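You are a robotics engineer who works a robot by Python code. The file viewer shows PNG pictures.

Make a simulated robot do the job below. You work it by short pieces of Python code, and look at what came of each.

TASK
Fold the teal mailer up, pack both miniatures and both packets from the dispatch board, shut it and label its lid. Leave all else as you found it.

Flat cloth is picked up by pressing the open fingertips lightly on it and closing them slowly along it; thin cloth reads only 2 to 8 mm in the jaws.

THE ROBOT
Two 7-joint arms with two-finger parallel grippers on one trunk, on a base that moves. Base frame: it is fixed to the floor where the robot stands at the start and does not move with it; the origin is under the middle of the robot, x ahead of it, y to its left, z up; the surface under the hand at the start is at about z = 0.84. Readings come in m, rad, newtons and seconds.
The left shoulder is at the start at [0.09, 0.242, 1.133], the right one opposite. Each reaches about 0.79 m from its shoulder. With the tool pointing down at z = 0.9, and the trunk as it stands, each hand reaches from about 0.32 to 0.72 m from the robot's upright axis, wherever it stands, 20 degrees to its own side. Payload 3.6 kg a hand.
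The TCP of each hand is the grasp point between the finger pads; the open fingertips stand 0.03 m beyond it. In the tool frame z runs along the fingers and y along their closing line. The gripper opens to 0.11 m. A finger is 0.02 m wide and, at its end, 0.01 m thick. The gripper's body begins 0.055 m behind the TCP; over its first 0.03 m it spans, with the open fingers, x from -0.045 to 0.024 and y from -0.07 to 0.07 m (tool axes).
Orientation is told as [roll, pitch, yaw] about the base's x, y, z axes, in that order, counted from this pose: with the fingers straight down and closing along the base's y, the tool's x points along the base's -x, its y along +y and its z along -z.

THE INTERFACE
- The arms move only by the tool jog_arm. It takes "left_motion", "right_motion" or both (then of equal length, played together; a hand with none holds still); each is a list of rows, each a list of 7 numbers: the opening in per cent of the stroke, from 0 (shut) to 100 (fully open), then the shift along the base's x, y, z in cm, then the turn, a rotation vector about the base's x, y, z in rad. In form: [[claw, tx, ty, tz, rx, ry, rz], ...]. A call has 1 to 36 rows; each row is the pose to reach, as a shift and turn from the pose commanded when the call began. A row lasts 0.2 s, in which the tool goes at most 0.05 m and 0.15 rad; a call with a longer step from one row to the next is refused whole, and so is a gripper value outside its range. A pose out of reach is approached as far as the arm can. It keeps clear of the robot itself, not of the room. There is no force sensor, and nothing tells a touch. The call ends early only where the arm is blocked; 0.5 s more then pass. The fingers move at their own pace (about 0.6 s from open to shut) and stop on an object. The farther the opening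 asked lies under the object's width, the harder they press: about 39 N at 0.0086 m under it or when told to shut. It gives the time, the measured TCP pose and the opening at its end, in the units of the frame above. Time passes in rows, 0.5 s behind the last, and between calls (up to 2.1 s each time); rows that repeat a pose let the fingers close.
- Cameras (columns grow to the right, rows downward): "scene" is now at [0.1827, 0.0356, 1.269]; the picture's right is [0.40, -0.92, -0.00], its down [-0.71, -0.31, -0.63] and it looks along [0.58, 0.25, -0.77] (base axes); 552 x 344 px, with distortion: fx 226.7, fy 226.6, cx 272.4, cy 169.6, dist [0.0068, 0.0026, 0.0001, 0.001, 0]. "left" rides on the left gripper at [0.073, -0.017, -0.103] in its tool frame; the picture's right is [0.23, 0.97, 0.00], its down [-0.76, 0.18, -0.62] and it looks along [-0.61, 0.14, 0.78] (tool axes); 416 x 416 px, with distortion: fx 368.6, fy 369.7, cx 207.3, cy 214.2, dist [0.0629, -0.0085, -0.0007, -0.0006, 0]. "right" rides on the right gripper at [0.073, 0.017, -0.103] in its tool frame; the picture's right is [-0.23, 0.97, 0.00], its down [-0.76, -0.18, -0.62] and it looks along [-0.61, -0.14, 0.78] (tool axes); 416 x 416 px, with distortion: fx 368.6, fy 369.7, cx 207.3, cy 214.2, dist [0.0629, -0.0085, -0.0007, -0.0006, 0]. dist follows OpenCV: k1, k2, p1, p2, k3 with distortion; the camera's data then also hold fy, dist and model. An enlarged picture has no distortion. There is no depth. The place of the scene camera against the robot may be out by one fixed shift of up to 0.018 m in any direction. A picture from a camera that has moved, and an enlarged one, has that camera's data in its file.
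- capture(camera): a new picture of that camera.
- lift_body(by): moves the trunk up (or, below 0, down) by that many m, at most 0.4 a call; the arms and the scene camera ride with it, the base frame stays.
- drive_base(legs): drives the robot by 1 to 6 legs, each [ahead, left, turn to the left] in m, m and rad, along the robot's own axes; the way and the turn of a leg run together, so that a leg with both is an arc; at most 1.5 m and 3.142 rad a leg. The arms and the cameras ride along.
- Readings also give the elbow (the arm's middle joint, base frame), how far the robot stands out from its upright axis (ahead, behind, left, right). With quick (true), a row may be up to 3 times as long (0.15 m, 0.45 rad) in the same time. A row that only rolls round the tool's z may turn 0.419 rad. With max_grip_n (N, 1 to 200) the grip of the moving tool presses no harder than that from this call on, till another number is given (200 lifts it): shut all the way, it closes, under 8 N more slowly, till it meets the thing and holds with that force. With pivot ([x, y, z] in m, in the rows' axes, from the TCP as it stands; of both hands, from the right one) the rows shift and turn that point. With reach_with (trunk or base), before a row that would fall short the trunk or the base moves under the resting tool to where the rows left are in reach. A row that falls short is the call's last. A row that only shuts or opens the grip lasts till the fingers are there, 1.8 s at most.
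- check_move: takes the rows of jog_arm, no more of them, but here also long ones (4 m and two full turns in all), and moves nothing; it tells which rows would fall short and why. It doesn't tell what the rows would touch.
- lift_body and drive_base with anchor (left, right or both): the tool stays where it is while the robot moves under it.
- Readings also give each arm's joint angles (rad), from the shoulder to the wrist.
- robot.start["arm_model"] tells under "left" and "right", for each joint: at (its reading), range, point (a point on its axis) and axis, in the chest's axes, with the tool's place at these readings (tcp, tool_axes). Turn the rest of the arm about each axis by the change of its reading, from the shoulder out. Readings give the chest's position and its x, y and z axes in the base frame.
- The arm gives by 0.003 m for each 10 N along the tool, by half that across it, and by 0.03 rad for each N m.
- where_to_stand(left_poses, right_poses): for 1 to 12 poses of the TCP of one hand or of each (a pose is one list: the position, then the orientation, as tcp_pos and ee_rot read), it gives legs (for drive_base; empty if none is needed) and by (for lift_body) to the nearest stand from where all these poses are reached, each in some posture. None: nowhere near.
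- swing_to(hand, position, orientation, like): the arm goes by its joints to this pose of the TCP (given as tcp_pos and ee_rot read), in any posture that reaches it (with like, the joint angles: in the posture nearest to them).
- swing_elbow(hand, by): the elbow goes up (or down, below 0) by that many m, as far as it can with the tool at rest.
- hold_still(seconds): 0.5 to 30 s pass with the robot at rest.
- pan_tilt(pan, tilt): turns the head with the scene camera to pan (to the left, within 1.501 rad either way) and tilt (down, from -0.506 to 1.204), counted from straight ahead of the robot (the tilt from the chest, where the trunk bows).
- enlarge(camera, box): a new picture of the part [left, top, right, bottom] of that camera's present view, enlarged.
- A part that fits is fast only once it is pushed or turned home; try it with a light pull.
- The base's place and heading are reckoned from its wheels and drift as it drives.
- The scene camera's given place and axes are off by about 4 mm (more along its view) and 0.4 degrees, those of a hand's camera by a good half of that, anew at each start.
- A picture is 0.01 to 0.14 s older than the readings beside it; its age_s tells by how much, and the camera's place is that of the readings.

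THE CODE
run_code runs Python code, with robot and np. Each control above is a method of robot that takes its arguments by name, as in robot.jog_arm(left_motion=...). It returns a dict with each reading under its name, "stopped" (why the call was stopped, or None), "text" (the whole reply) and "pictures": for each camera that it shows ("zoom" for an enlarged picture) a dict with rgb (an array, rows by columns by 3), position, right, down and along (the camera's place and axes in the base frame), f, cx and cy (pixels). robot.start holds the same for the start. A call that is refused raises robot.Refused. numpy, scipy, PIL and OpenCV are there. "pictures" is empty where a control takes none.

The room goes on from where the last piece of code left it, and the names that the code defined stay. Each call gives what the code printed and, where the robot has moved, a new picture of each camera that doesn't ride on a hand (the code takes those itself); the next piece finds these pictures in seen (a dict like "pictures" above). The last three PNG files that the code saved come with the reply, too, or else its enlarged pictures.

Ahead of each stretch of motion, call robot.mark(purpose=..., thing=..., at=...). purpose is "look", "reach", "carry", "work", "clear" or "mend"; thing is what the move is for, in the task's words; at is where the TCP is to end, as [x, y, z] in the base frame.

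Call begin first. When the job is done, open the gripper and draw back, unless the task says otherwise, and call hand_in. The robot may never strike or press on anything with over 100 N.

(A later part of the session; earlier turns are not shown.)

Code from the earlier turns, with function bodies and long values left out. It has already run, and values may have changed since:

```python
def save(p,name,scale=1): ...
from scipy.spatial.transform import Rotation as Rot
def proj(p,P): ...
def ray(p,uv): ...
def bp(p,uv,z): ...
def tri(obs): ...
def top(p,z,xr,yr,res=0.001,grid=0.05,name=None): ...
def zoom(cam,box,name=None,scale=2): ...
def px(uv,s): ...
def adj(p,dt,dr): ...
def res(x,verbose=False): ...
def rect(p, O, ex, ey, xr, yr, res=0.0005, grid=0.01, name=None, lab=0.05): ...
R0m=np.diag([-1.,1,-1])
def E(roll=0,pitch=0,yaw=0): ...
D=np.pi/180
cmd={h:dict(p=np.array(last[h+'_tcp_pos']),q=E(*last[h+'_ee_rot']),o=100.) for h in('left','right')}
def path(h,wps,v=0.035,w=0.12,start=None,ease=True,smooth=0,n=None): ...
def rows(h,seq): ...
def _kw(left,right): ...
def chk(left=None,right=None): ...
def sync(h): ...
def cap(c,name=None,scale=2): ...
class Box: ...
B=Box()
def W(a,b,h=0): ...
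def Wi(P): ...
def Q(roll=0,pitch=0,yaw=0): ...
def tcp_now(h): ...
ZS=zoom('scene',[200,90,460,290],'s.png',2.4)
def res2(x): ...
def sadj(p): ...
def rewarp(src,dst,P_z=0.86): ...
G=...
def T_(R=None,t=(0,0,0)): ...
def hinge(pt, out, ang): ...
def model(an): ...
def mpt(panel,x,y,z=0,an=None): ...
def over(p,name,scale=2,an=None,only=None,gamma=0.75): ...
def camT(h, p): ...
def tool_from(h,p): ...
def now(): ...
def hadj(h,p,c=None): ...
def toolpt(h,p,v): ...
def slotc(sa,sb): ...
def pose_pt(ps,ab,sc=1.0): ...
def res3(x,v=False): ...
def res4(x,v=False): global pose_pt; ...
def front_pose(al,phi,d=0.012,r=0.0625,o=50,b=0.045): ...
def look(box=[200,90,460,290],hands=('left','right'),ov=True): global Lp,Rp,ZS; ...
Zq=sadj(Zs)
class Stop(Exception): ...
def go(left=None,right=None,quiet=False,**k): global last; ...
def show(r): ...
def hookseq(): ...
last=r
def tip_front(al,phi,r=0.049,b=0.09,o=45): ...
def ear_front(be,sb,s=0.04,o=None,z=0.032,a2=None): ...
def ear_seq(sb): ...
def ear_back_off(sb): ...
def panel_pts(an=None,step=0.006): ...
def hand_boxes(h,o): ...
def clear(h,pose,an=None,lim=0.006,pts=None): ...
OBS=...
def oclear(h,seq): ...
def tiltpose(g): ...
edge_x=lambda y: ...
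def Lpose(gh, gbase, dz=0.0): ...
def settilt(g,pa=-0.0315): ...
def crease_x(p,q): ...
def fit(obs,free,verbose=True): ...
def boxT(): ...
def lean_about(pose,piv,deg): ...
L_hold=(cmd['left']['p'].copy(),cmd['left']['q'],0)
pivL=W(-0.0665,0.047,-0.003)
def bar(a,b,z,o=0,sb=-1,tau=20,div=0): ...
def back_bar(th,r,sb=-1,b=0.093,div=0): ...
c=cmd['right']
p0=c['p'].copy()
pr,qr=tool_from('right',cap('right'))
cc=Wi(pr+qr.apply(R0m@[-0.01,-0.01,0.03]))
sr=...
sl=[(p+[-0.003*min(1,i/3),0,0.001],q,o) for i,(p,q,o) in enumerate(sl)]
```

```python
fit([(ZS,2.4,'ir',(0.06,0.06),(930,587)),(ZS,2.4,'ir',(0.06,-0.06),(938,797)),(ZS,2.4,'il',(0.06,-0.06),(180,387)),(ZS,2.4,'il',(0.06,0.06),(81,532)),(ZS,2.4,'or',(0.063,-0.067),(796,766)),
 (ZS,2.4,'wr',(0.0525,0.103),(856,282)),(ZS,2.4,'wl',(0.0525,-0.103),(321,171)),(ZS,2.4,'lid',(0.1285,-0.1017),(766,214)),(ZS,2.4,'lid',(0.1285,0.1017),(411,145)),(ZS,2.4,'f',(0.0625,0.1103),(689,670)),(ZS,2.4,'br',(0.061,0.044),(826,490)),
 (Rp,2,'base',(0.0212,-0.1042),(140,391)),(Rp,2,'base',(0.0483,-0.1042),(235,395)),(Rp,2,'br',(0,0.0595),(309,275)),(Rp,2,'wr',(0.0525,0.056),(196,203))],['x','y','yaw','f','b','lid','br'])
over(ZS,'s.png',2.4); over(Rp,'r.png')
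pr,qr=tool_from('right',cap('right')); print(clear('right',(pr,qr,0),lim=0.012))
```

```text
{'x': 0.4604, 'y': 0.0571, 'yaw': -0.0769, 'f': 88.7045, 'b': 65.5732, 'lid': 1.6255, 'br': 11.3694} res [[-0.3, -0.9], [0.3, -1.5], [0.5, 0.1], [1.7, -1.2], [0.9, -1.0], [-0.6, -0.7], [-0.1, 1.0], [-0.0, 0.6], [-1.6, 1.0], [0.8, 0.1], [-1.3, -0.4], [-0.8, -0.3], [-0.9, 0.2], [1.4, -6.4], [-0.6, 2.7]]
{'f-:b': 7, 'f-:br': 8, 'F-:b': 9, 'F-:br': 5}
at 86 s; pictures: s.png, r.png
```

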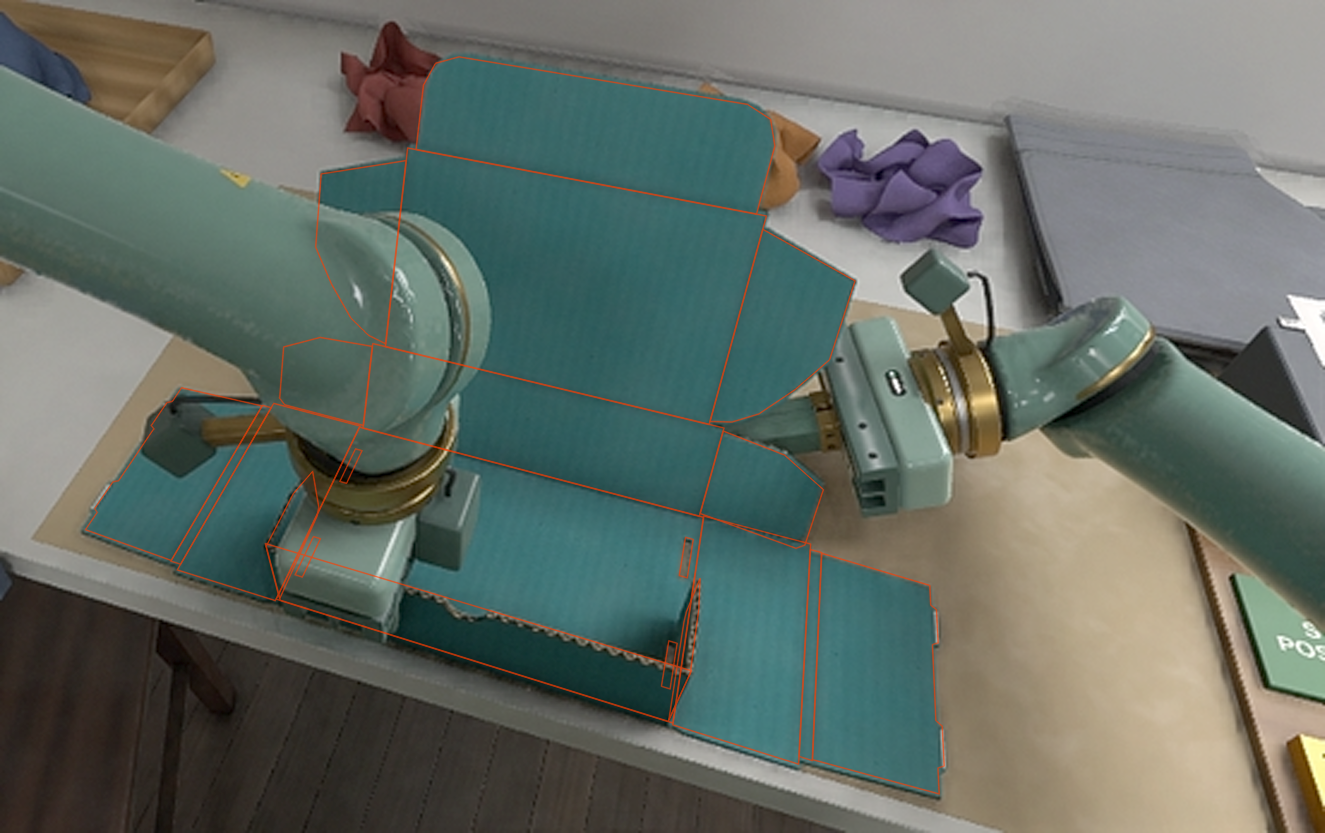

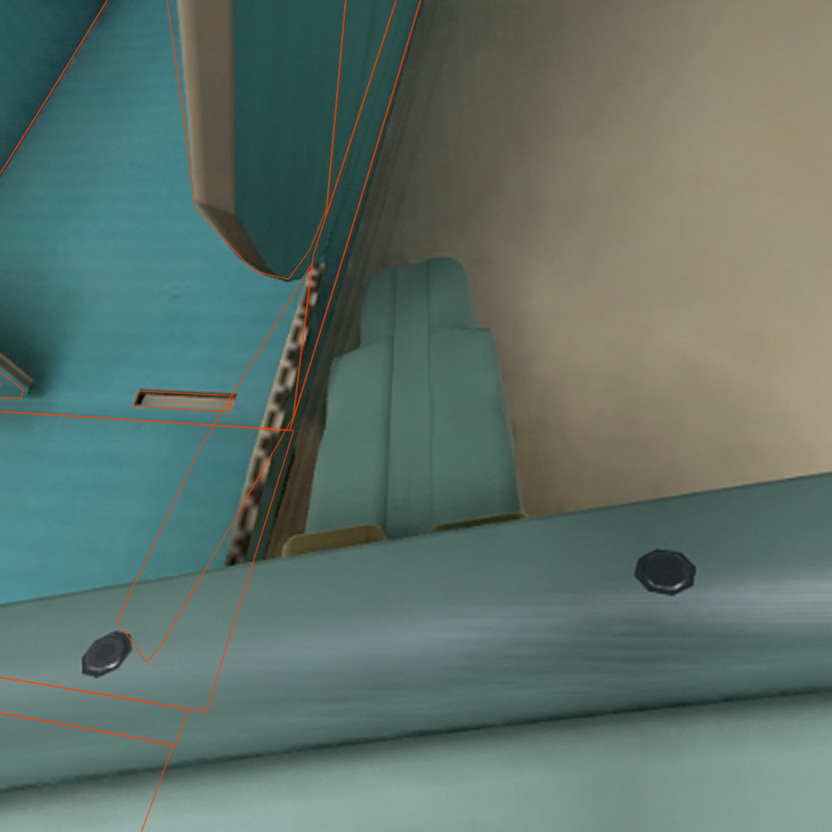

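```python
B.an.update(br=0)
def ear_back(be,th,sb,tau,s=0.040,r=0.033,o=0.077,a2=None):
    nm='b'+('l' if sb>0 else 'r'); an={**B.an,'b':th,nm:be}
    Pc=mpt(nm,s,-sb*r,0,an); n=(mpt(nm,s,-sb*r,-0.01,an)-Pc)/0.01
    q=Q(roll=-sb*(90-tau),yaw=sb*90); t=q.apply([0,0,-1.]); xa=q.apply([-1.,0,0]); ea=E(0,0,B.yaw).apply([1.,0,0])
    pad=Pc+n*(0.002+0.01*abs(n@xa))+ea*0.010*np.clip((100-be)/25,0,1)
    if a2 is not None: o=a2-Wi(pad)[0]
    return (pad+ea*o/2-0.03*t,q,o/0.0011)
def pinch_back(sb,o,tau=16,a=0.0655):
    q=Q(roll=-sb*(90-tau),yaw=sb*90); t=q.apply([0,0,-1.])
    return (W(a,sb*0.077,0.034)-0.03*t,q,o)
def back_ear_seq(sb,th0=66):
    s=[ear_back(be,th,sb,tau) for be,th,tau in((-4,th0,28),(14,th0+1,28),(34,th0+3,27),(55,th0+4,25),(76,th0+3,23),(96,th0+1,21))]
    s+=[ear_back(be,th,sb,tau,s=s_,a2=a2) for be,th,tau,s_,a2 in((114,th0,19,0.039,0.108),(130,th0+3,17,0.037,0.095),(144,78,16,0.035,0.083),(156,85,16,0.034,0.075))]
    s+=[pinch_back(sb,13,a=0.064),pinch_back(sb,8),pinch_back(sb,4),pinch_back(sb,4)]
    return s
st=ear_back(-20,66,-1,28)
se=back_ear_seq(-1)
sa=path('right',[(bar(0.112,-0.135,0.032,tau=25,div=8)[0],bar(0.112,-0.135,0.032,tau=25,div=8)[1],15),st],v=0.02,smooth=0.3)
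for p,(be,th) in zip(se,[(-4,66),(14,67),(34,69),(55,70),(76,69),(96,67),(114,66),(130,69),(144,78),(156,85),(165,89),(170,90),(172,90)]):
    print(be,np.round(Wi(p[0]),3),round(p[2]),clear('right',p,an={**B.an,'b':th,'br':be},lim=0.004))
for p in sa: print(np.round(Wi(p[0]),3),round(p[2]),clear('right',p,lim=0.004))
print(oclear('right',sa+se)); chk(right=sa+se)
```

```text
-4 [ 0.136 -0.177  0.041] 70 {'f-:br': -3, 'F-:br': 1}
14 [ 0.125 -0.178  0.046] 70 {'f-:br': 1, 'F-:br': 1}
34 [ 0.111 -0.175  0.051] 70 {'f-:br': 3}
55 [ 0.099 -0.167  0.054] 70 {'f-:br': 3}
76 [ 0.091 -0.155  0.056] 70 {'f-:br': 3}
96 [ 0.082 -0.14   0.057] 70 {'f-:br': 2}
114 [ 0.077 -0.127  0.055] 56 {'f-:br': 2}
130 [ 0.073 -0.117  0.05 ] 41 {'f-:br': 1, 'F+:wr': 4}
144 [ 0.067 -0.112  0.045] 29 {'f-:br': 1, 'F+:b': 4}
156 [ 0.064 -0.11   0.043] 20 {'f+:b': 4, 'f-:br': 1, 'F+:b': 3}
165 [ 0.064 -0.106  0.042] 13 {'f+:b': 3, 'f-:br': 0, 'F+:b': 3}
170 [ 0.066 -0.106  0.042] 8 {'f+:b': 3, 'f-:br': -1, 'F+:b': 3, 'F-:br': 2}
172 [ 0.066 -0.106  0.042] 4 {'f+:b': 0, 'f+:br': 3, 'f-:b': 4, 'f-:br': -2, 'F+:b': 0, 'F+:br': 2, 'F-:b': 4, 'F-:br': 1}
[ 0.11  -0.13   0.038] 3 {'F-:br': 2}
[ 0.113 -0.148  0.042] 10 {'F-:br': 0}
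[ 0.12  -0.164  0.044] 23 {'F-:br': 3}
[ 0.137 -0.171  0.039] 56 {'F-:br': 3}
[ 0.144 -0.174  0.037] 70 {'F-:br': 3}
{'dispenser': 0.019, 'stand': 0.415, 'tray': 0.465, 'zmin': 0.857}
every row is in reach
at 86 s; pictures: scene
```

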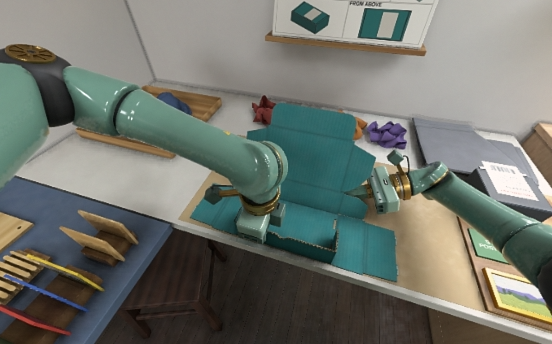

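```python
robot.mark(purpose='work',thing='right back ear of the teal mailer',at=list(se[-1][0]))
r=go(right=sa+se); B.an.update(b=90,br=170); look(hands=['right'])
```

```text
left [0.3946 0.1087 0.9023] rot [  0.6  -0.1 -93.4] open 0.0024 | err mm [-1.1 -0.1  1.7] deg [ 0.  -0.1  0.3] J [ 1.75  0.52 -2.    2.02  1.81 -1.41  0.3 ]
right [ 0.5176 -0.0546  0.8846] rot [  0.4  73.9 -93.3] open 0.0069 | err mm [ 0.  -1.2 -0.9] deg [-0.2 -0.1  0.7] J [ 0.9   0.56 -1.12  1.31 -1.09  0.97 -1.84]
t 89.8 stopped None base [0.0005, -0.0006, 0.002] chest [0.0475, 0.0003, 1.2044]
elbows [0.351, 0.3747, 1.2034] [0.2695, -0.385, 1.0133]
at 90 s; pictures: scene, s.png, r.png
```

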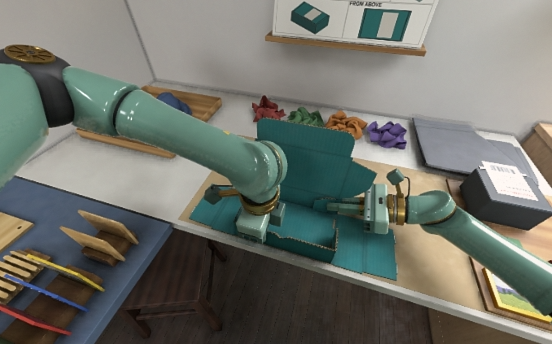

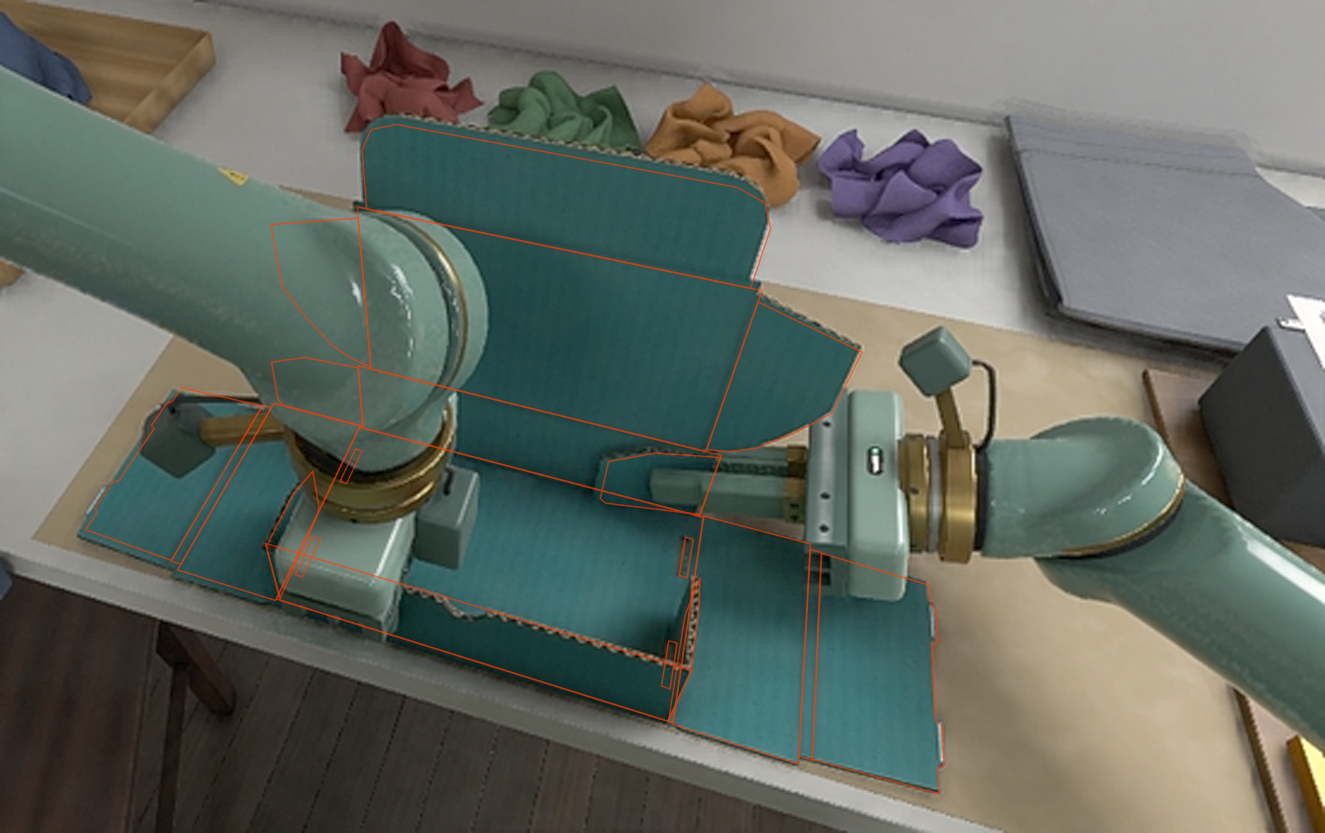

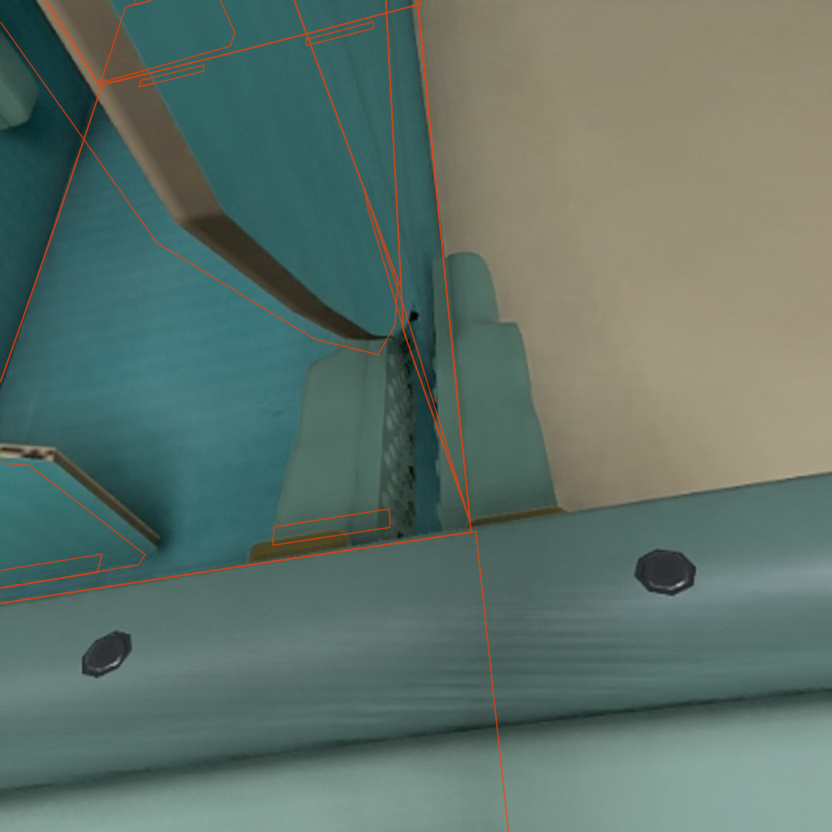

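```python
AM=robot.start['arm_model']
def fk(h,q,rd=None):
    rd=rd or last; m=AM[h]; Tm=np.eye(4); pts=[]; axs=[]
    C=T_(np.array(rd['chest axes']).T,rd['chest position'])
    for i in range(7):
        ax=np.array(m['axis'][i]); ax/=np.linalg.norm(ax); pt=np.array(m['point'][i])
        pts.append((C@Tm@np.r_[pt,1])[:3]); axs.append((C@Tm)[:3,:3]@ax)
        Rr=Rot.from_rotvec(ax*(q[i]-m['at'][i])).as_matrix(); Tm=Tm@T_(Rr,pt-Rr@pt)
    Tt=C@Tm@T_(np.array(m['tool_axes']).T,m['tcp'])
    return Tt,np.array(pts),np.array(axs)
def track(h,seq,q=None):
    q=np.array(last[h+'_joint angles'] if q is None else q,float); out=[]
    for p,Qq,o in seq:
        for it in range(25):
            Tt,pts,axs=fk(h,q); e=np.r_[p-Tt[:3,3],Rot.from_matrix(Qq.as_matrix()@R0m@Tt[:3,:3].T).as_rotvec()]
            J=np.r_[np.cross(axs,Tt[:3,3]-pts).T,axs.T]; dq=J.T@np.linalg.solve(J@J.T+1e-5*np.eye(6),e); q=q+dq*min(1,0.15/max(1e-9,np.abs(dq).max()))
        out.append((q.copy(),fk(h,q)[1]))
    return out
for h in('left','right'):
    Tt,pts,_=fk(h,last[h+'_joint angles']); print(h,Tt[:3,3]-last[h+'_tcp_pos'],pts[3]-last[h+'_elbow'])
c1=bp(Zq,[px((428,585),2.4)],0.868)[0]; d=ray(Zq,[px((207,483),2.4)])[0]; t=(c1[1]-Zq['position'][1])/d[1]; print('plate',c1,Zq['position']+t*d)
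B.an.update(bl=0,b=89)
def back_ear_seq_held(sb):
    s=[ear_back(be,89,sb,tau,o=0.06) for be,tau in((-4,26),(14,26),(34,25),(55,24),(76,22),(96,20))]
    s+=[ear_back(be,89,sb,tau,s=s_,a2=a2) for be,tau,s_,a2 in((114,18,0.039,0.085),(130,17,0.037,0.080),(144,16,0.035,0.076),(156,16,0.034,0.073))]
    s+=[pinch_back(sb,13,a=0.064),pinch_back(sb,8),pinch_back(sb,1),pinch_back(sb,1)]
    return s
stl=ear_back(-24,89,1,26,o=0.06); sel=back_ear_seq_held(1)
c=cmd['left']
sal=[(c['p'],c['q'],25)]+path('left',[(W(-0.068,0.05,0.105),Q(yaw=-88),None),(W(-0.05,0.15,0.13),Q(roll=-8,yaw=-30),None),(W(0.0,0.24,0.13),Q(roll=-30,yaw=35),40),(W(0.085,0.245,0.085),Q(roll=-56,yaw=85),54),(stl[0]+E(0,0,B.yaw).apply([0,0.035,0.012]),stl[1],54.5),stl],start=(c['p'],c['q'],25),v=0.04,w=0.14,smooth=0.5)
tr=track('left',sal+sel)
for (q,pts),p in list(zip(tr,sal+sel))[::3]: print(np.round(q,2),'elbow',np.round(pts[3],3),'wrist',np.round(pts[5],3),clear('left',p,lim=0.01))
print(len(sal),oclear('left',sal+sel)); chk(left=sal+sel)
```

```text
left [-0.0011 -0.0003 -0.0001] [ 0.0003 -0.0018 -0.0005]
right [-0.002   0.0016 -0.0001] [-0.0011 -0.0014 -0.0026]
plate [0.221  0.3694 0.868 ] [0.2205 0.3694 0.9507]
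[ 1.74  0.52 -2.    2.01  1.81 -1.41  0.29] elbow [0.351 0.373 1.201] wrist [0.394 0.109 1.091] {}
[ 1.88  0.6  -1.98  2.06  1.98 -1.44  0.39] elbow [0.337 0.397 1.238] wrist [0.403 0.132 1.142] {}
[ 1.92  0.75 -2.01  2.07  2.02 -1.39  0.62] elbow [0.309 0.435 1.244] wrist [0.415 0.183 1.152] {}
[ 1.98  0.89 -2.05  2.06  2.06 -1.35  0.85] elbow [0.279 0.468 1.248] wrist [0.424 0.233 1.161] {}
[ 1.97  0.97 -2.07  1.92  2.23 -1.32  0.95] elbow [0.261 0.485 1.242] wrist [0.454 0.286 1.157] {}
[ 1.96  1.03 -2.08  1.78  2.4  -1.29  1.06] elbow [0.247 0.496 1.234] wrist [0.475 0.341 1.148] {}
[ 1.93  1.07 -2.1   1.63  2.57 -1.25  1.19] elbow [0.238 0.503 1.227] wrist [0.49  0.392 1.135] {}
[ 1.79  0.93 -2.08  1.3   2.94 -1.37  1.28] elbow [0.275 0.476 1.205] wrist [0.536 0.421 1.095] {}
[ 1.62  0.78 -2.05  0.92  3.3  -1.56  1.47] elbow [0.306 0.442 1.169] wrist [0.569 0.446 1.049] {}
[ 1.33  0.34 -1.98  0.15  3.74 -1.99  1.72] elbow [0.345 0.321 1.082] wrist [0.601 0.405 0.977] {}
[ 1.44  0.53 -2.09  0.61  3.65 -1.65  1.54] elbow [0.335 0.377 1.114] wrist [0.587 0.397 0.973] {'f+:bl': -3, 'F+:bl': 1}
[ 1.47  0.65 -2.1   0.93  3.61 -1.44  1.41] elbow [0.32  0.41  1.126] wrist [0.555 0.381 0.959] {}
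[ 1.43  0.64 -2.06  1.02  3.64 -1.37  1.34] elbow [0.318 0.408 1.117] wrist [0.541 0.352 0.941] {'body:bl': 3, 'side:bl': 9}
[ 1.41  0.61 -2.05  0.98  3.65 -1.37  1.35] elbow [0.323 0.398 1.112] wrist [0.546 0.34  0.938] {'f-:b': 3, 'f-:bl': 8, 'F-:b': 3, 'F-:bl': 3, 'F-:lid': 9, 'body:bl': -8, 'side:bl': -3, 'cam:wl': 7}
[ 1.41  0.6  -2.05  0.97  3.66 -1.38  1.35] elbow [0.323 0.397 1.111] wrist [0.548 0.34  0.938] {'f+:b': 3, 'f+:bl': 8, 'f-:b': -2, 'f-:bl': 7, 'F+:b': 3, 'F+:bl': 3, 'F+:lid': 9, 'F-:b': -2, 'F-:bl': -2, 'F-:lid': 9, 'body:bl': -8, 'side:bl': -3, 'cam:wl': 7}
29 {'dispenser': 0.455, 'stand': 0.1, 'tray': 0.029, 'zmin': 0.857}
left hand would fall short: row 24 (row 24: joint 5 at its end (1 is at the shoulder); short by 0.034 m and 0.052 rad; another posture of the arm reaches the last pose; with reach_with the robot looks for a place from which the rows are in reach)
at 90 s; pictures: scene
```

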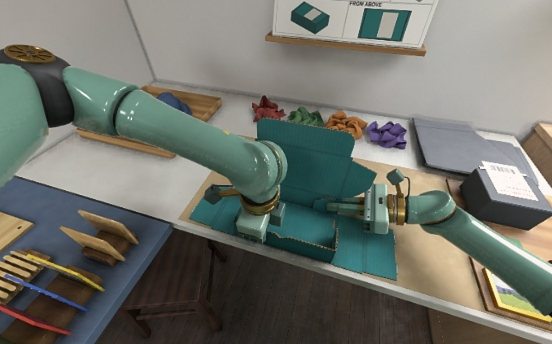

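```python
import inspect
S=cap('scene','s.png',2); Lp=cap('left','l.png',2); Rp=cap('right','r.png',2)
print(last['text'])
print(robot.start['arm_model']['left'])
```

```text
time_s: 89.8
left_tcp_pos: [0.3946, 0.1087, 0.9023]
left_ee_rot: [0.011, -0.001, -1.63]
left_opening: 0.0024
left_joint angles: [1.747, 0.517, -1.997, 2.025, 1.813, -1.408, 0.302]
left_elbow: [0.351, 0.3747, 1.2034]
right_tcp_pos: [0.5176, -0.0546, 0.8846]
right_ee_rot: [0.007, 1.289, -1.628]
right_opening: 0.0069
right_joint angles: [0.897, 0.565, -1.117, 1.312, -1.087, 0.969, -1.845]
right_elbow: [0.2695, -0.385, 1.0133]
right joints allow a turn about the tool's z of: [5.934, -1.222]
trunk travel left (down, up): [-0.319, 0.444]
robot x, y, heading: [0.0005, -0.0006, 0.002]
stands out: [0.569, 0.273, 0.442, 0.464]
chest position: [0.0475, 0.0003, 1.2044]
chest axes: [[0.9913, 0.0, -0.1315], [0.0, 1.0, 0.0002], [0.1315, -0.0002, 0.9913]]
head pan, tilt: [0.248, 0.799]
{'at': [1.16728, 1.33308, -0.79587, 2.24589, 2.39738, -2.26038, 1.67709], 'range': [[-1.15192, 2.96706], [-0.40143, 2.56563], [-2.56563, 2.56563], [0.03491, 2.51327], [-2.86234, 2.86234], [-2.86234, 2.86234], [-3.00197, 3.00197]], 'point': [[0.0193, 0.1735, 0.0002], [0.0193, 0.2415, 0.0002], [0.0396, 0.3325, -0.0084], [0.1136, 0.5398, -0.0177], [0.1884, 0.4908, 0.019], [0.3014, 0.3461, 0.087], [0.3123, 0.3461, 0.0331]], 'axis': [[0.0, -1.0, -0.0002], [0.3921, -0.0001, 0.9199], [-0.2167, -0.9719, 0.0922], [0.3453, -0.1646, -0.9239], [-0.5774, 0.7388, -0.3474], [-0.9427, 0.0911, 0.3209], [-0.1969, 0.0001, 0.9804]], 'slides': [False, False, False, False, False, False, False], 'tcp': [0.3388, 0.3461, -0.0993], 'tool_axes': [[-0.9804, -0.0011, -0.1969], [-0.001, 1.0, -0.0003], [0.1969, -0.0001, -0.9804]]}
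at 90 s; pictures: s.png, l.png, r.png
```

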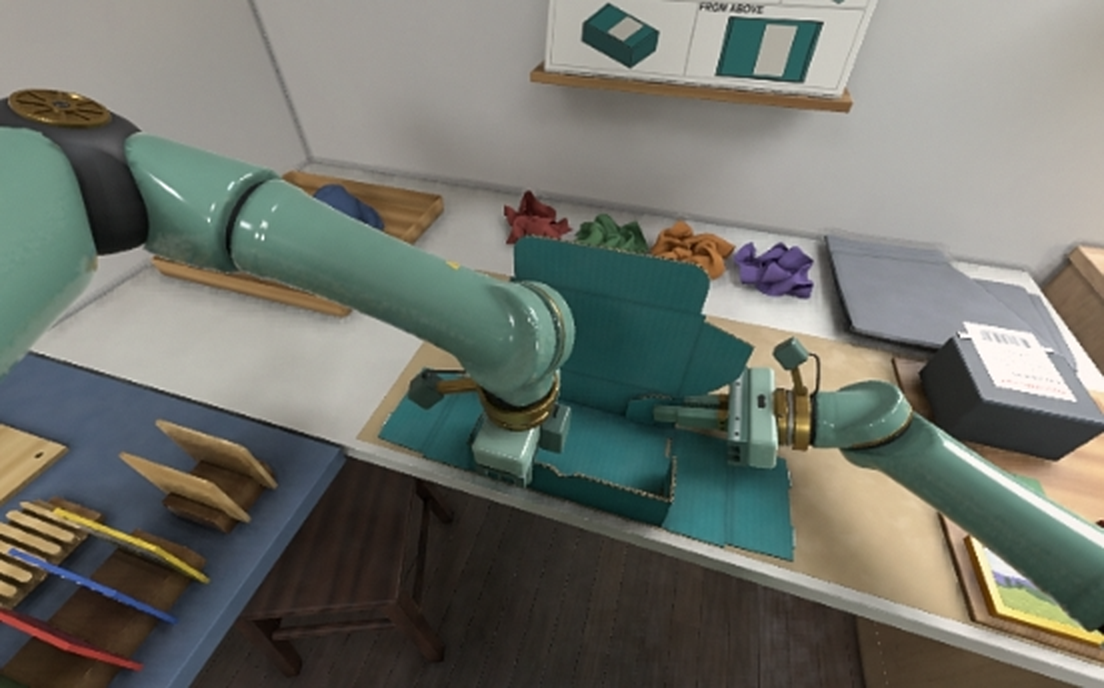

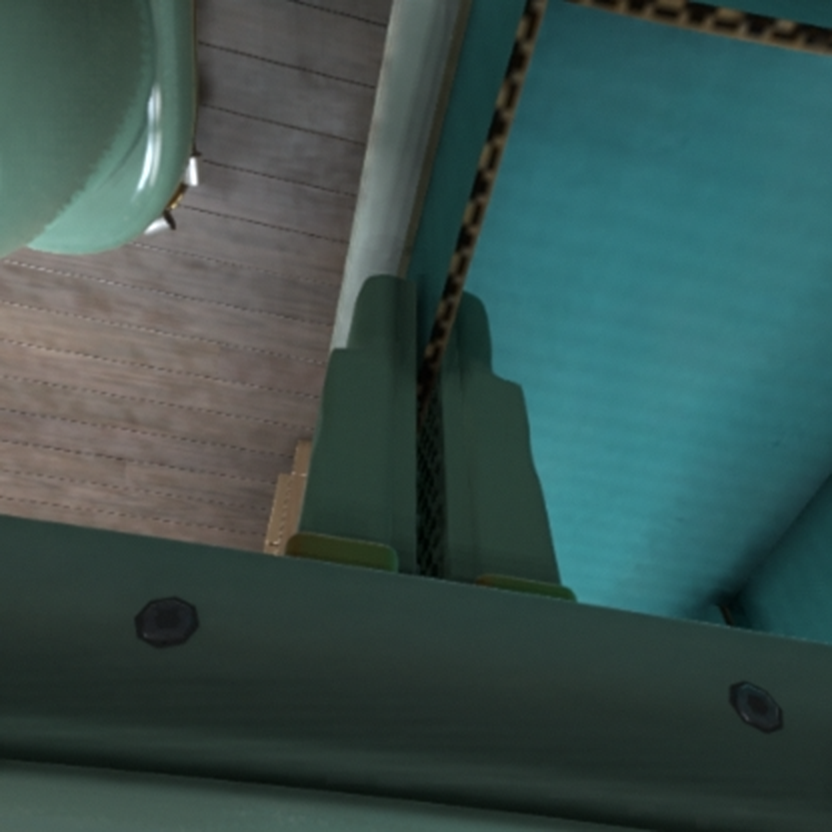

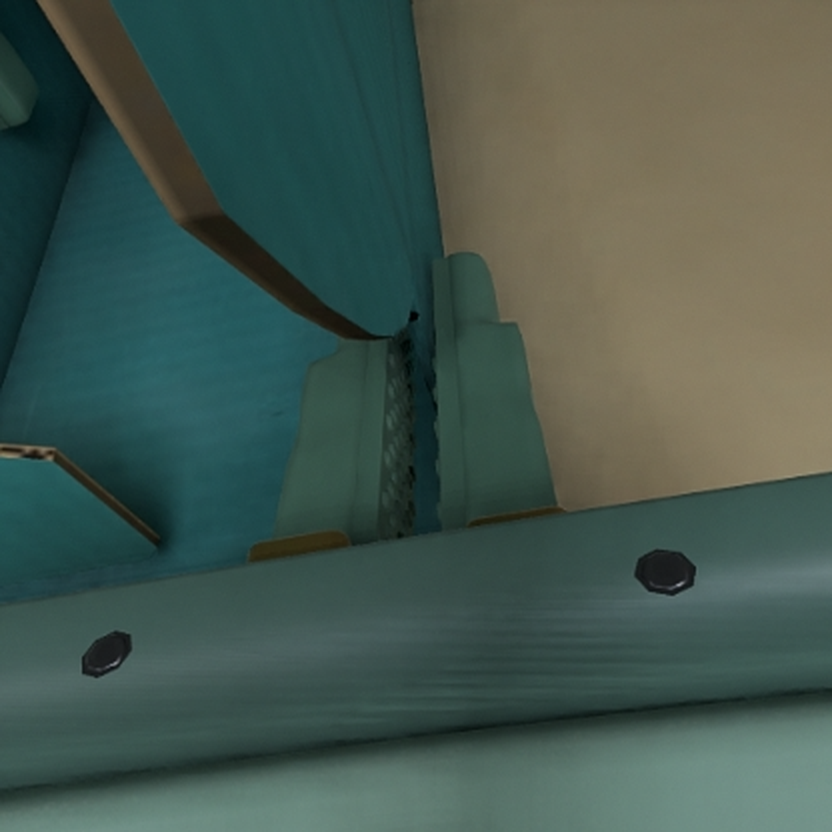

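```python
look([180,90,440,290])
print(G); print(OBS); print({h:(cmd[h]['p'],cmd[h]['q'].as_euler('xyz',degrees=True),cmd[h]['o']) for h in cmd})
for i,(p,q,o) in enumerate(sel): print(i,np.round(Wi(p),3),round(o,1))
```

```text
{'A': 0.066, 'Bs': 0.1128, 'Bw': 0.1103, 'H': 0.0625, 'Hb': 0.0615, 'Ho': 0.063, 'St': 0.0065, 'Hi': 0.06, 'E': 0.061, 'LL': 0.1285, 'LB': 0.1017, 'Wg': 0.0525, 'Tk': 0.0555}
{'dispenser': ((0.578, -0.5, 0.84), (0.73, -0.366, 0.925)), 'stand': ((0.26, 0.36, 0.84), (0.335, 0.47, 0.955)), 'tray': ((0.58, 0.44, 0.84), (1.05, 0.85, 0.885))}
{'left': (array([0.3957, 0.1088, 0.9006]), array([  0.4984,  -0.0806, -93.6683]), 0), 'right': (array([ 0.5176, -0.0534,  0.8855]), array([  0.    ,  74.    , -94.4038]), 4)}
0 [0.112 0.178 0.046] 54.5
1 [0.1   0.178 0.046] 54.5
2 [0.088 0.174 0.046] 54.5
3 [0.077 0.166 0.046] 54.5
4 [0.069 0.154 0.045] 54.5
5 [0.058 0.14  0.044] 54.5
6 [0.057 0.128 0.043] 50.7
7 [0.058 0.119 0.043] 40.2
8 [0.06  0.113 0.042] 29.6
9 [0.062 0.11  0.042] 20.6
10 [0.064 0.106 0.042] 13
11 [0.065 0.106 0.042] 8
12 [0.065 0.106 0.042] 1
13 [0.065 0.106 0.042] 1
at 90 s; pictures: s.png, l.png, r.png
```

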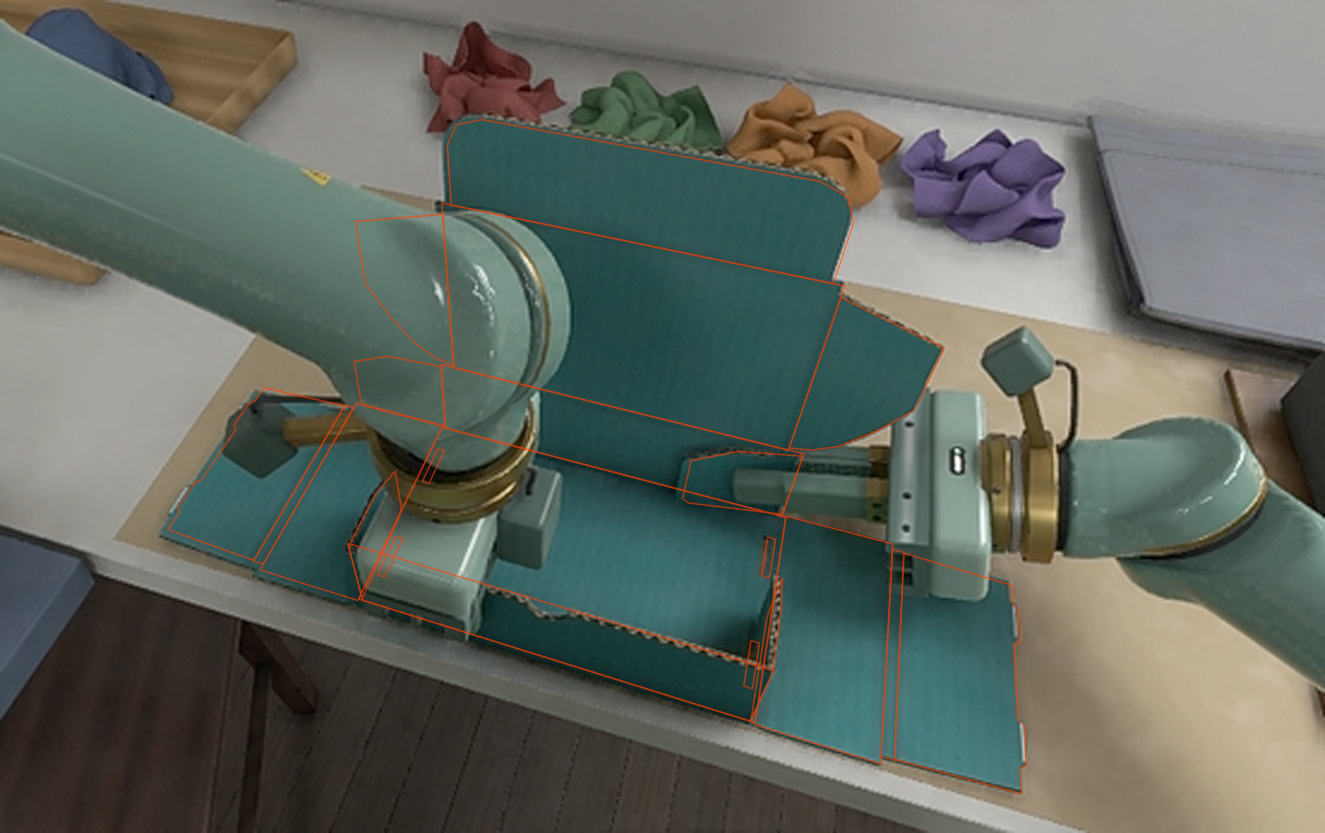

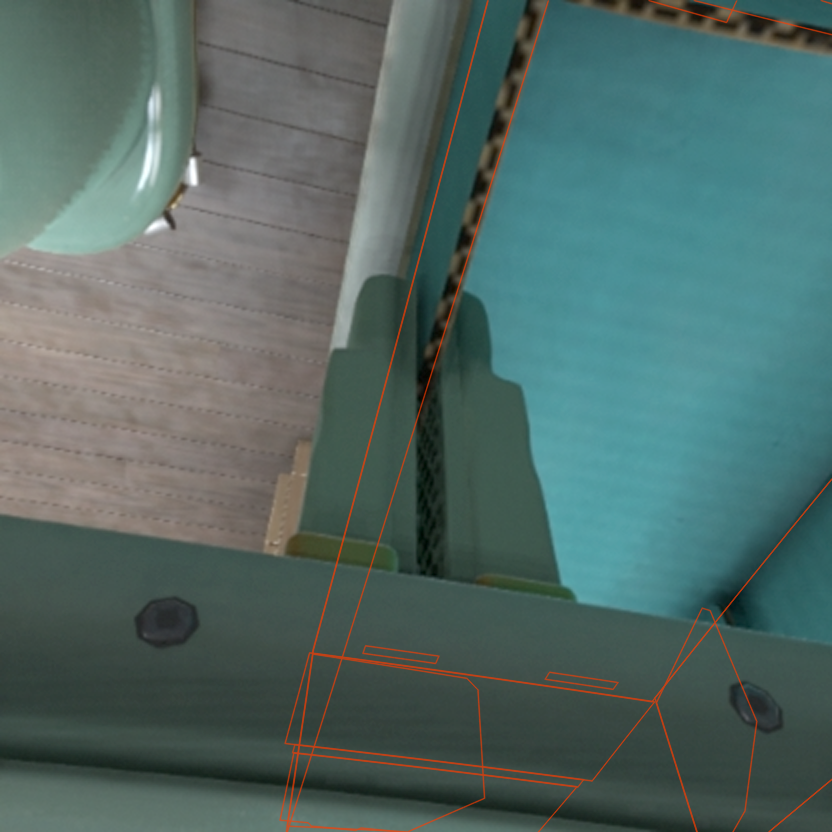

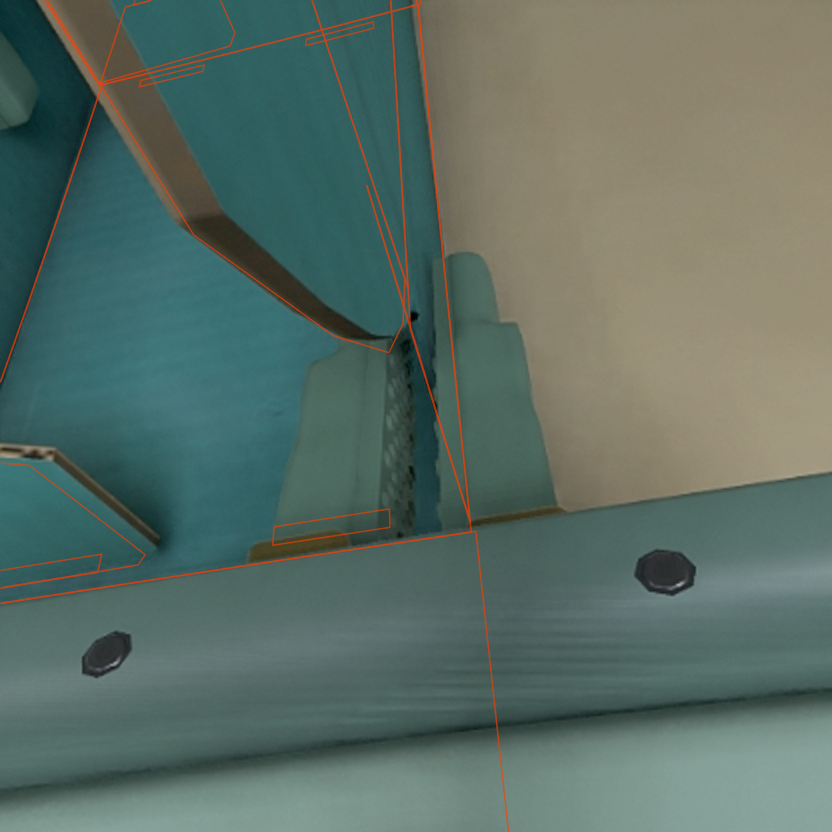

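```python
def Rz(d): return E(0,0,d*D)
def tipc(q,w=0.0):
    Rt=q.as_matrix()@R0m
    return np.array([Rt@[x,y,0] for x in(-0.01,0.01) for y in(-0.01-w,0.01+w)])
def ear_push(be,psi,lean,s=0.042,r=0.030,th=89,gap=0.002,sb=1):
    nm='bl'; an={**B.an,'b':th,nm:be}
    Pc=mpt(nm,s,-sb*r,0,an); n=(mpt(nm,s,-sb*r,-0.01,an)-Pc)/0.01
    q=Rz(psi)*Q(roll=-lean,yaw=-90); t=q.apply([0,0,-1.])
    c=Pc+n*(gap-(tipc(q)@n).min())
    return (c-0.03*t,q,0)
keys=[(-8,0,40,0.050,0.026),(15,4,40,0.049,0.026),(40,12,39,0.047,0.027),(65,24,38,0.045,0.028),(90,38,36,0.043,0.03),(112,52,35,0.042,0.031),(132,64,34,0.042,0.032),(150,74,33,0.042,0.033),(164,80,33,0.042,0.033),(173,84,33,0.042,0.033)]
sel=[ear_push(*k) for k in keys]
an0={**B.an,'f':83}
for k,p in zip(keys,sel):
    print(k[0],np.round(Wi(p[0]+0.03*p[1].apply([0,0,-1.])),3),clear('left',p,{**an0,'bl':max(k[0],0)},lim=0.012))
p0=cmd['left']['p']; q0=cmd['left']['q']
def tp(a,b,h,q,o): return (W(a,b,h)-0.03*q.apply([0,0,-1.]),q,o)
wp=[(p0+[0,0,0.001],q0,11),(p0+[0,0,0.02],q0,14),tp(-0.064,0.062,0.078,Q(roll=-4,yaw=-90),12),tp(-0.01,0.145,0.082,Q(roll=-24,yaw=-90),0),tp(0.05,0.185,0.072,Q(roll=-38,yaw=-90),0),tp(0.088,0.185,0.06,Q(roll=-40,yaw=-90),0),tp(0.09,0.168,0.034,Q(roll=-40,yaw=-90),0)]
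sal=path('left',wp+[sel[0]],v=0.035,smooth=0.4)
for p in sal: print(np.round(Wi(p[0]+0.03*p[1].apply([0,0,-1.])),3),round(p[2]),clear('left',p,{**an0,'bl':0},lim=0.008))
tr=track('left',sal+sel)
for q,pts in tr[::3]+[tr[-1]]: print(np.round(q,2),np.round(pts[3],3))
print(oclear('left',sal+sel)); r=chk(left=sal+sel)
```

```text
-8 [0.087 0.159 0.026] {'f-:bl': 9, 'F-:bl': 4}
15 [0.067 0.162 0.026] {'f+:bl': 12, 'f-:bl': 2, 'F-:bl': 5}
40 [0.048 0.157 0.027] {'f+:bl': 11, 'f-:bl': 3, 'F-:bl': 8}
65 [0.032 0.144 0.029] {'f+:bl': 9, 'f-:bl': 3, 'F-:bl': 11}
90 [0.024 0.126 0.031] {'f+:bl': 8, 'f-:bl': 2}
112 [0.022 0.108 0.032] {'f+:bl': 7, 'f-:fl': 9, 'f-:bl': 2, 'F-:fl': 2}
132 [0.027 0.093 0.033] {'f+:bl': 6, 'f-:bl': 3}
150 [0.035 0.081 0.034] {'f+:bl': 5, 'f-:bl': 3}
164 [0.044 0.073 0.034] {'f+:bl': 4, 'f-:bl': 3}
173 [0.051 0.07  0.033] {'f+:b': 8, 'f+:bl': 3, 'f-:b': 9, 'f-:bl': 3}
[-0.068  0.047  0.034] 12 {'f-:f': 1, 'F-:f': 0}
[-0.066  0.054  0.063] 13 {'f-:f': 0}
[-0.056  0.075  0.078] 10 {}
[-0.039  0.101  0.079] 6 {}
[-0.022  0.127  0.081] 3 {}
[-0.001  0.151  0.08 ] 0 {}
[0.025 0.168 0.076] 0 {}
[0.052 0.183 0.071] 0 {}
[0.082 0.184 0.06 ] 0 {}
[0.089 0.168 0.036] 0 {}
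[0.087 0.159 0.026] 0 {'F-:bl': 4}
[ 1.76  0.52 -1.99  2.02  1.83 -1.41  0.29] [0.351 0.374 1.206]
[ 1.76  0.84 -1.86  2.    2.   -1.33 -0.15] [0.296 0.456 1.207]
[ 1.57  0.97 -1.69  1.59  2.38 -1.28 -0.85] [0.265 0.483 1.173]
[ 1.43  0.75 -1.61  1.1   2.61 -1.37 -1.15] [0.306 0.432 1.133]
[ 1.41  0.84 -1.63  1.29  2.52 -1.2  -1.1 ] [0.286 0.454 1.133]
[ 1.6   1.01 -1.95  1.94  1.5  -0.62  0.16] [0.254 0.491 1.172]
[ 1.48  0.78 -1.8   2.07  1.03 -1.24  1.55] [0.302 0.44  1.142]
[ 1.47  0.67 -1.77  2.    1.07 -1.39  1.79] [0.321 0.413 1.137]
{'dispenser': 0.438, 'stand': 0.058, 'tray': 0.065, 'zmin': 0.863}
every row is in reach
at 90 s; pictures: scene
```

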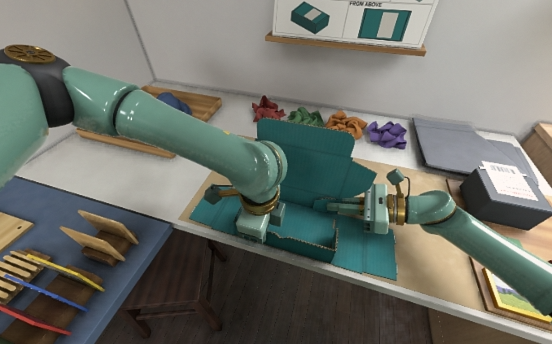

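```python
keys=[(-8,0,40,0.050,0.026),(15,4,40,0.049,0.026),(40,12,38,0.047,0.028),(65,24,35,0.044,0.032),(90,38,31,0.041,0.036),(112,52,28,0.040,0.038),(132,64,29,0.041,0.037),(150,74,31,0.042,0.035),(164,80,33,0.042,0.034),(173,84,33,0.042,0.033)]
sel=[ear_push(*k) for k in keys]
for k,p in zip(keys,sel):
    print(k[0],clear('left',p,{**an0,'bl':max(k[0],0)},lim=0.012))
ea=E(0,0,B.yaw).apply([1.,0,0]); eb=E(0,0,B.yaw).apply([0,1.,0]); ez=np.array([0,0,1.])
wp=[(p0-0.003*ea+0.002*ez,q0,16),(p0-0.006*ea+0.02*ez,q0,18),tp(-0.069,0.06,0.080,Q(roll=-4,yaw=-90),16),tp(-0.01,0.145,0.084,Q(roll=-24,yaw=-90),0),tp(0.05,0.185,0.072,Q(roll=-38,yaw=-90),0),tp(0.088,0.185,0.06,Q(roll=-40,yaw=-90),0),tp(0.09,0.168,0.034,Q(roll=-40,yaw=-90),0)]
sal=[(p0,q0,0),(p0-0.002*ea+0.0015*ez,q0,14)]+path('left',wp+[sel[0]],v=0.035,smooth=0.4,start=(p0-0.002*ea+0.0015*ez,q0,14))
rh=[(cmd['right']['p']-0.0005*ez,cmd['right']['q'],1)]
r=chk(left=sal); assert 'every row is in reach' in r['text']
robot.mark(purpose='reach',thing='left back ear of the teal mailer',at=sel[0][0].tolist())
go(left=sal,right=rh)
look([180,90,440,290])
```

```text
-8 {'f-:bl': 9, 'F-:bl': 4}
15 {'f+:bl': 12, 'f-:bl': 2, 'F-:bl': 5}
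40 {'f+:bl': 10, 'f-:bl': 3, 'F-:bl': 9}
65 {'f+:bl': 9, 'f-:bl': 3}
90 {'f+:bl': 8, 'f-:bl': 2}
112 {'f+:bl': 6, 'f-:bl': 3, 'F-:fl': 10}
132 {'f+:bl': 5, 'f-:bl': 2}
150 {'f+:bl': 4, 'f-:bl': 2}
164 {'f+:bl': 3, 'f-:bl': 2}
173 {'f+:b': 8, 'f+:bl': 3, 'f-:b': 9, 'f-:bl': 3}
every row is in reach
left [0.5573 0.2256 0.8913] rot [  0.  -40.  -94.4] open 0.0001 | err mm [-3.3 -2.6 -0.7] deg [-0.  0. -0.] J [ 1.37  0.74 -1.55  1.13  2.54 -1.34 -1.13]
right [ 0.5175 -0.0533  0.8847] rot [  0.1  74.  -94.3] open 0.006 | err mm [-0.1  0.1 -0.3] deg [-0. -0.  0.] J [ 0.89  0.56 -1.11  1.32 -1.09  0.96 -1.84]
t 92.9 stopped None base [0.0005, -0.0006, 0.002] chest [0.0478, 0.0007, 1.2046]
elbows [0.3013, 0.4305, 1.1213] [0.2688, -0.3907, 1.0086]
at 93 s; pictures: scene, s.png, l.png, r.png
```

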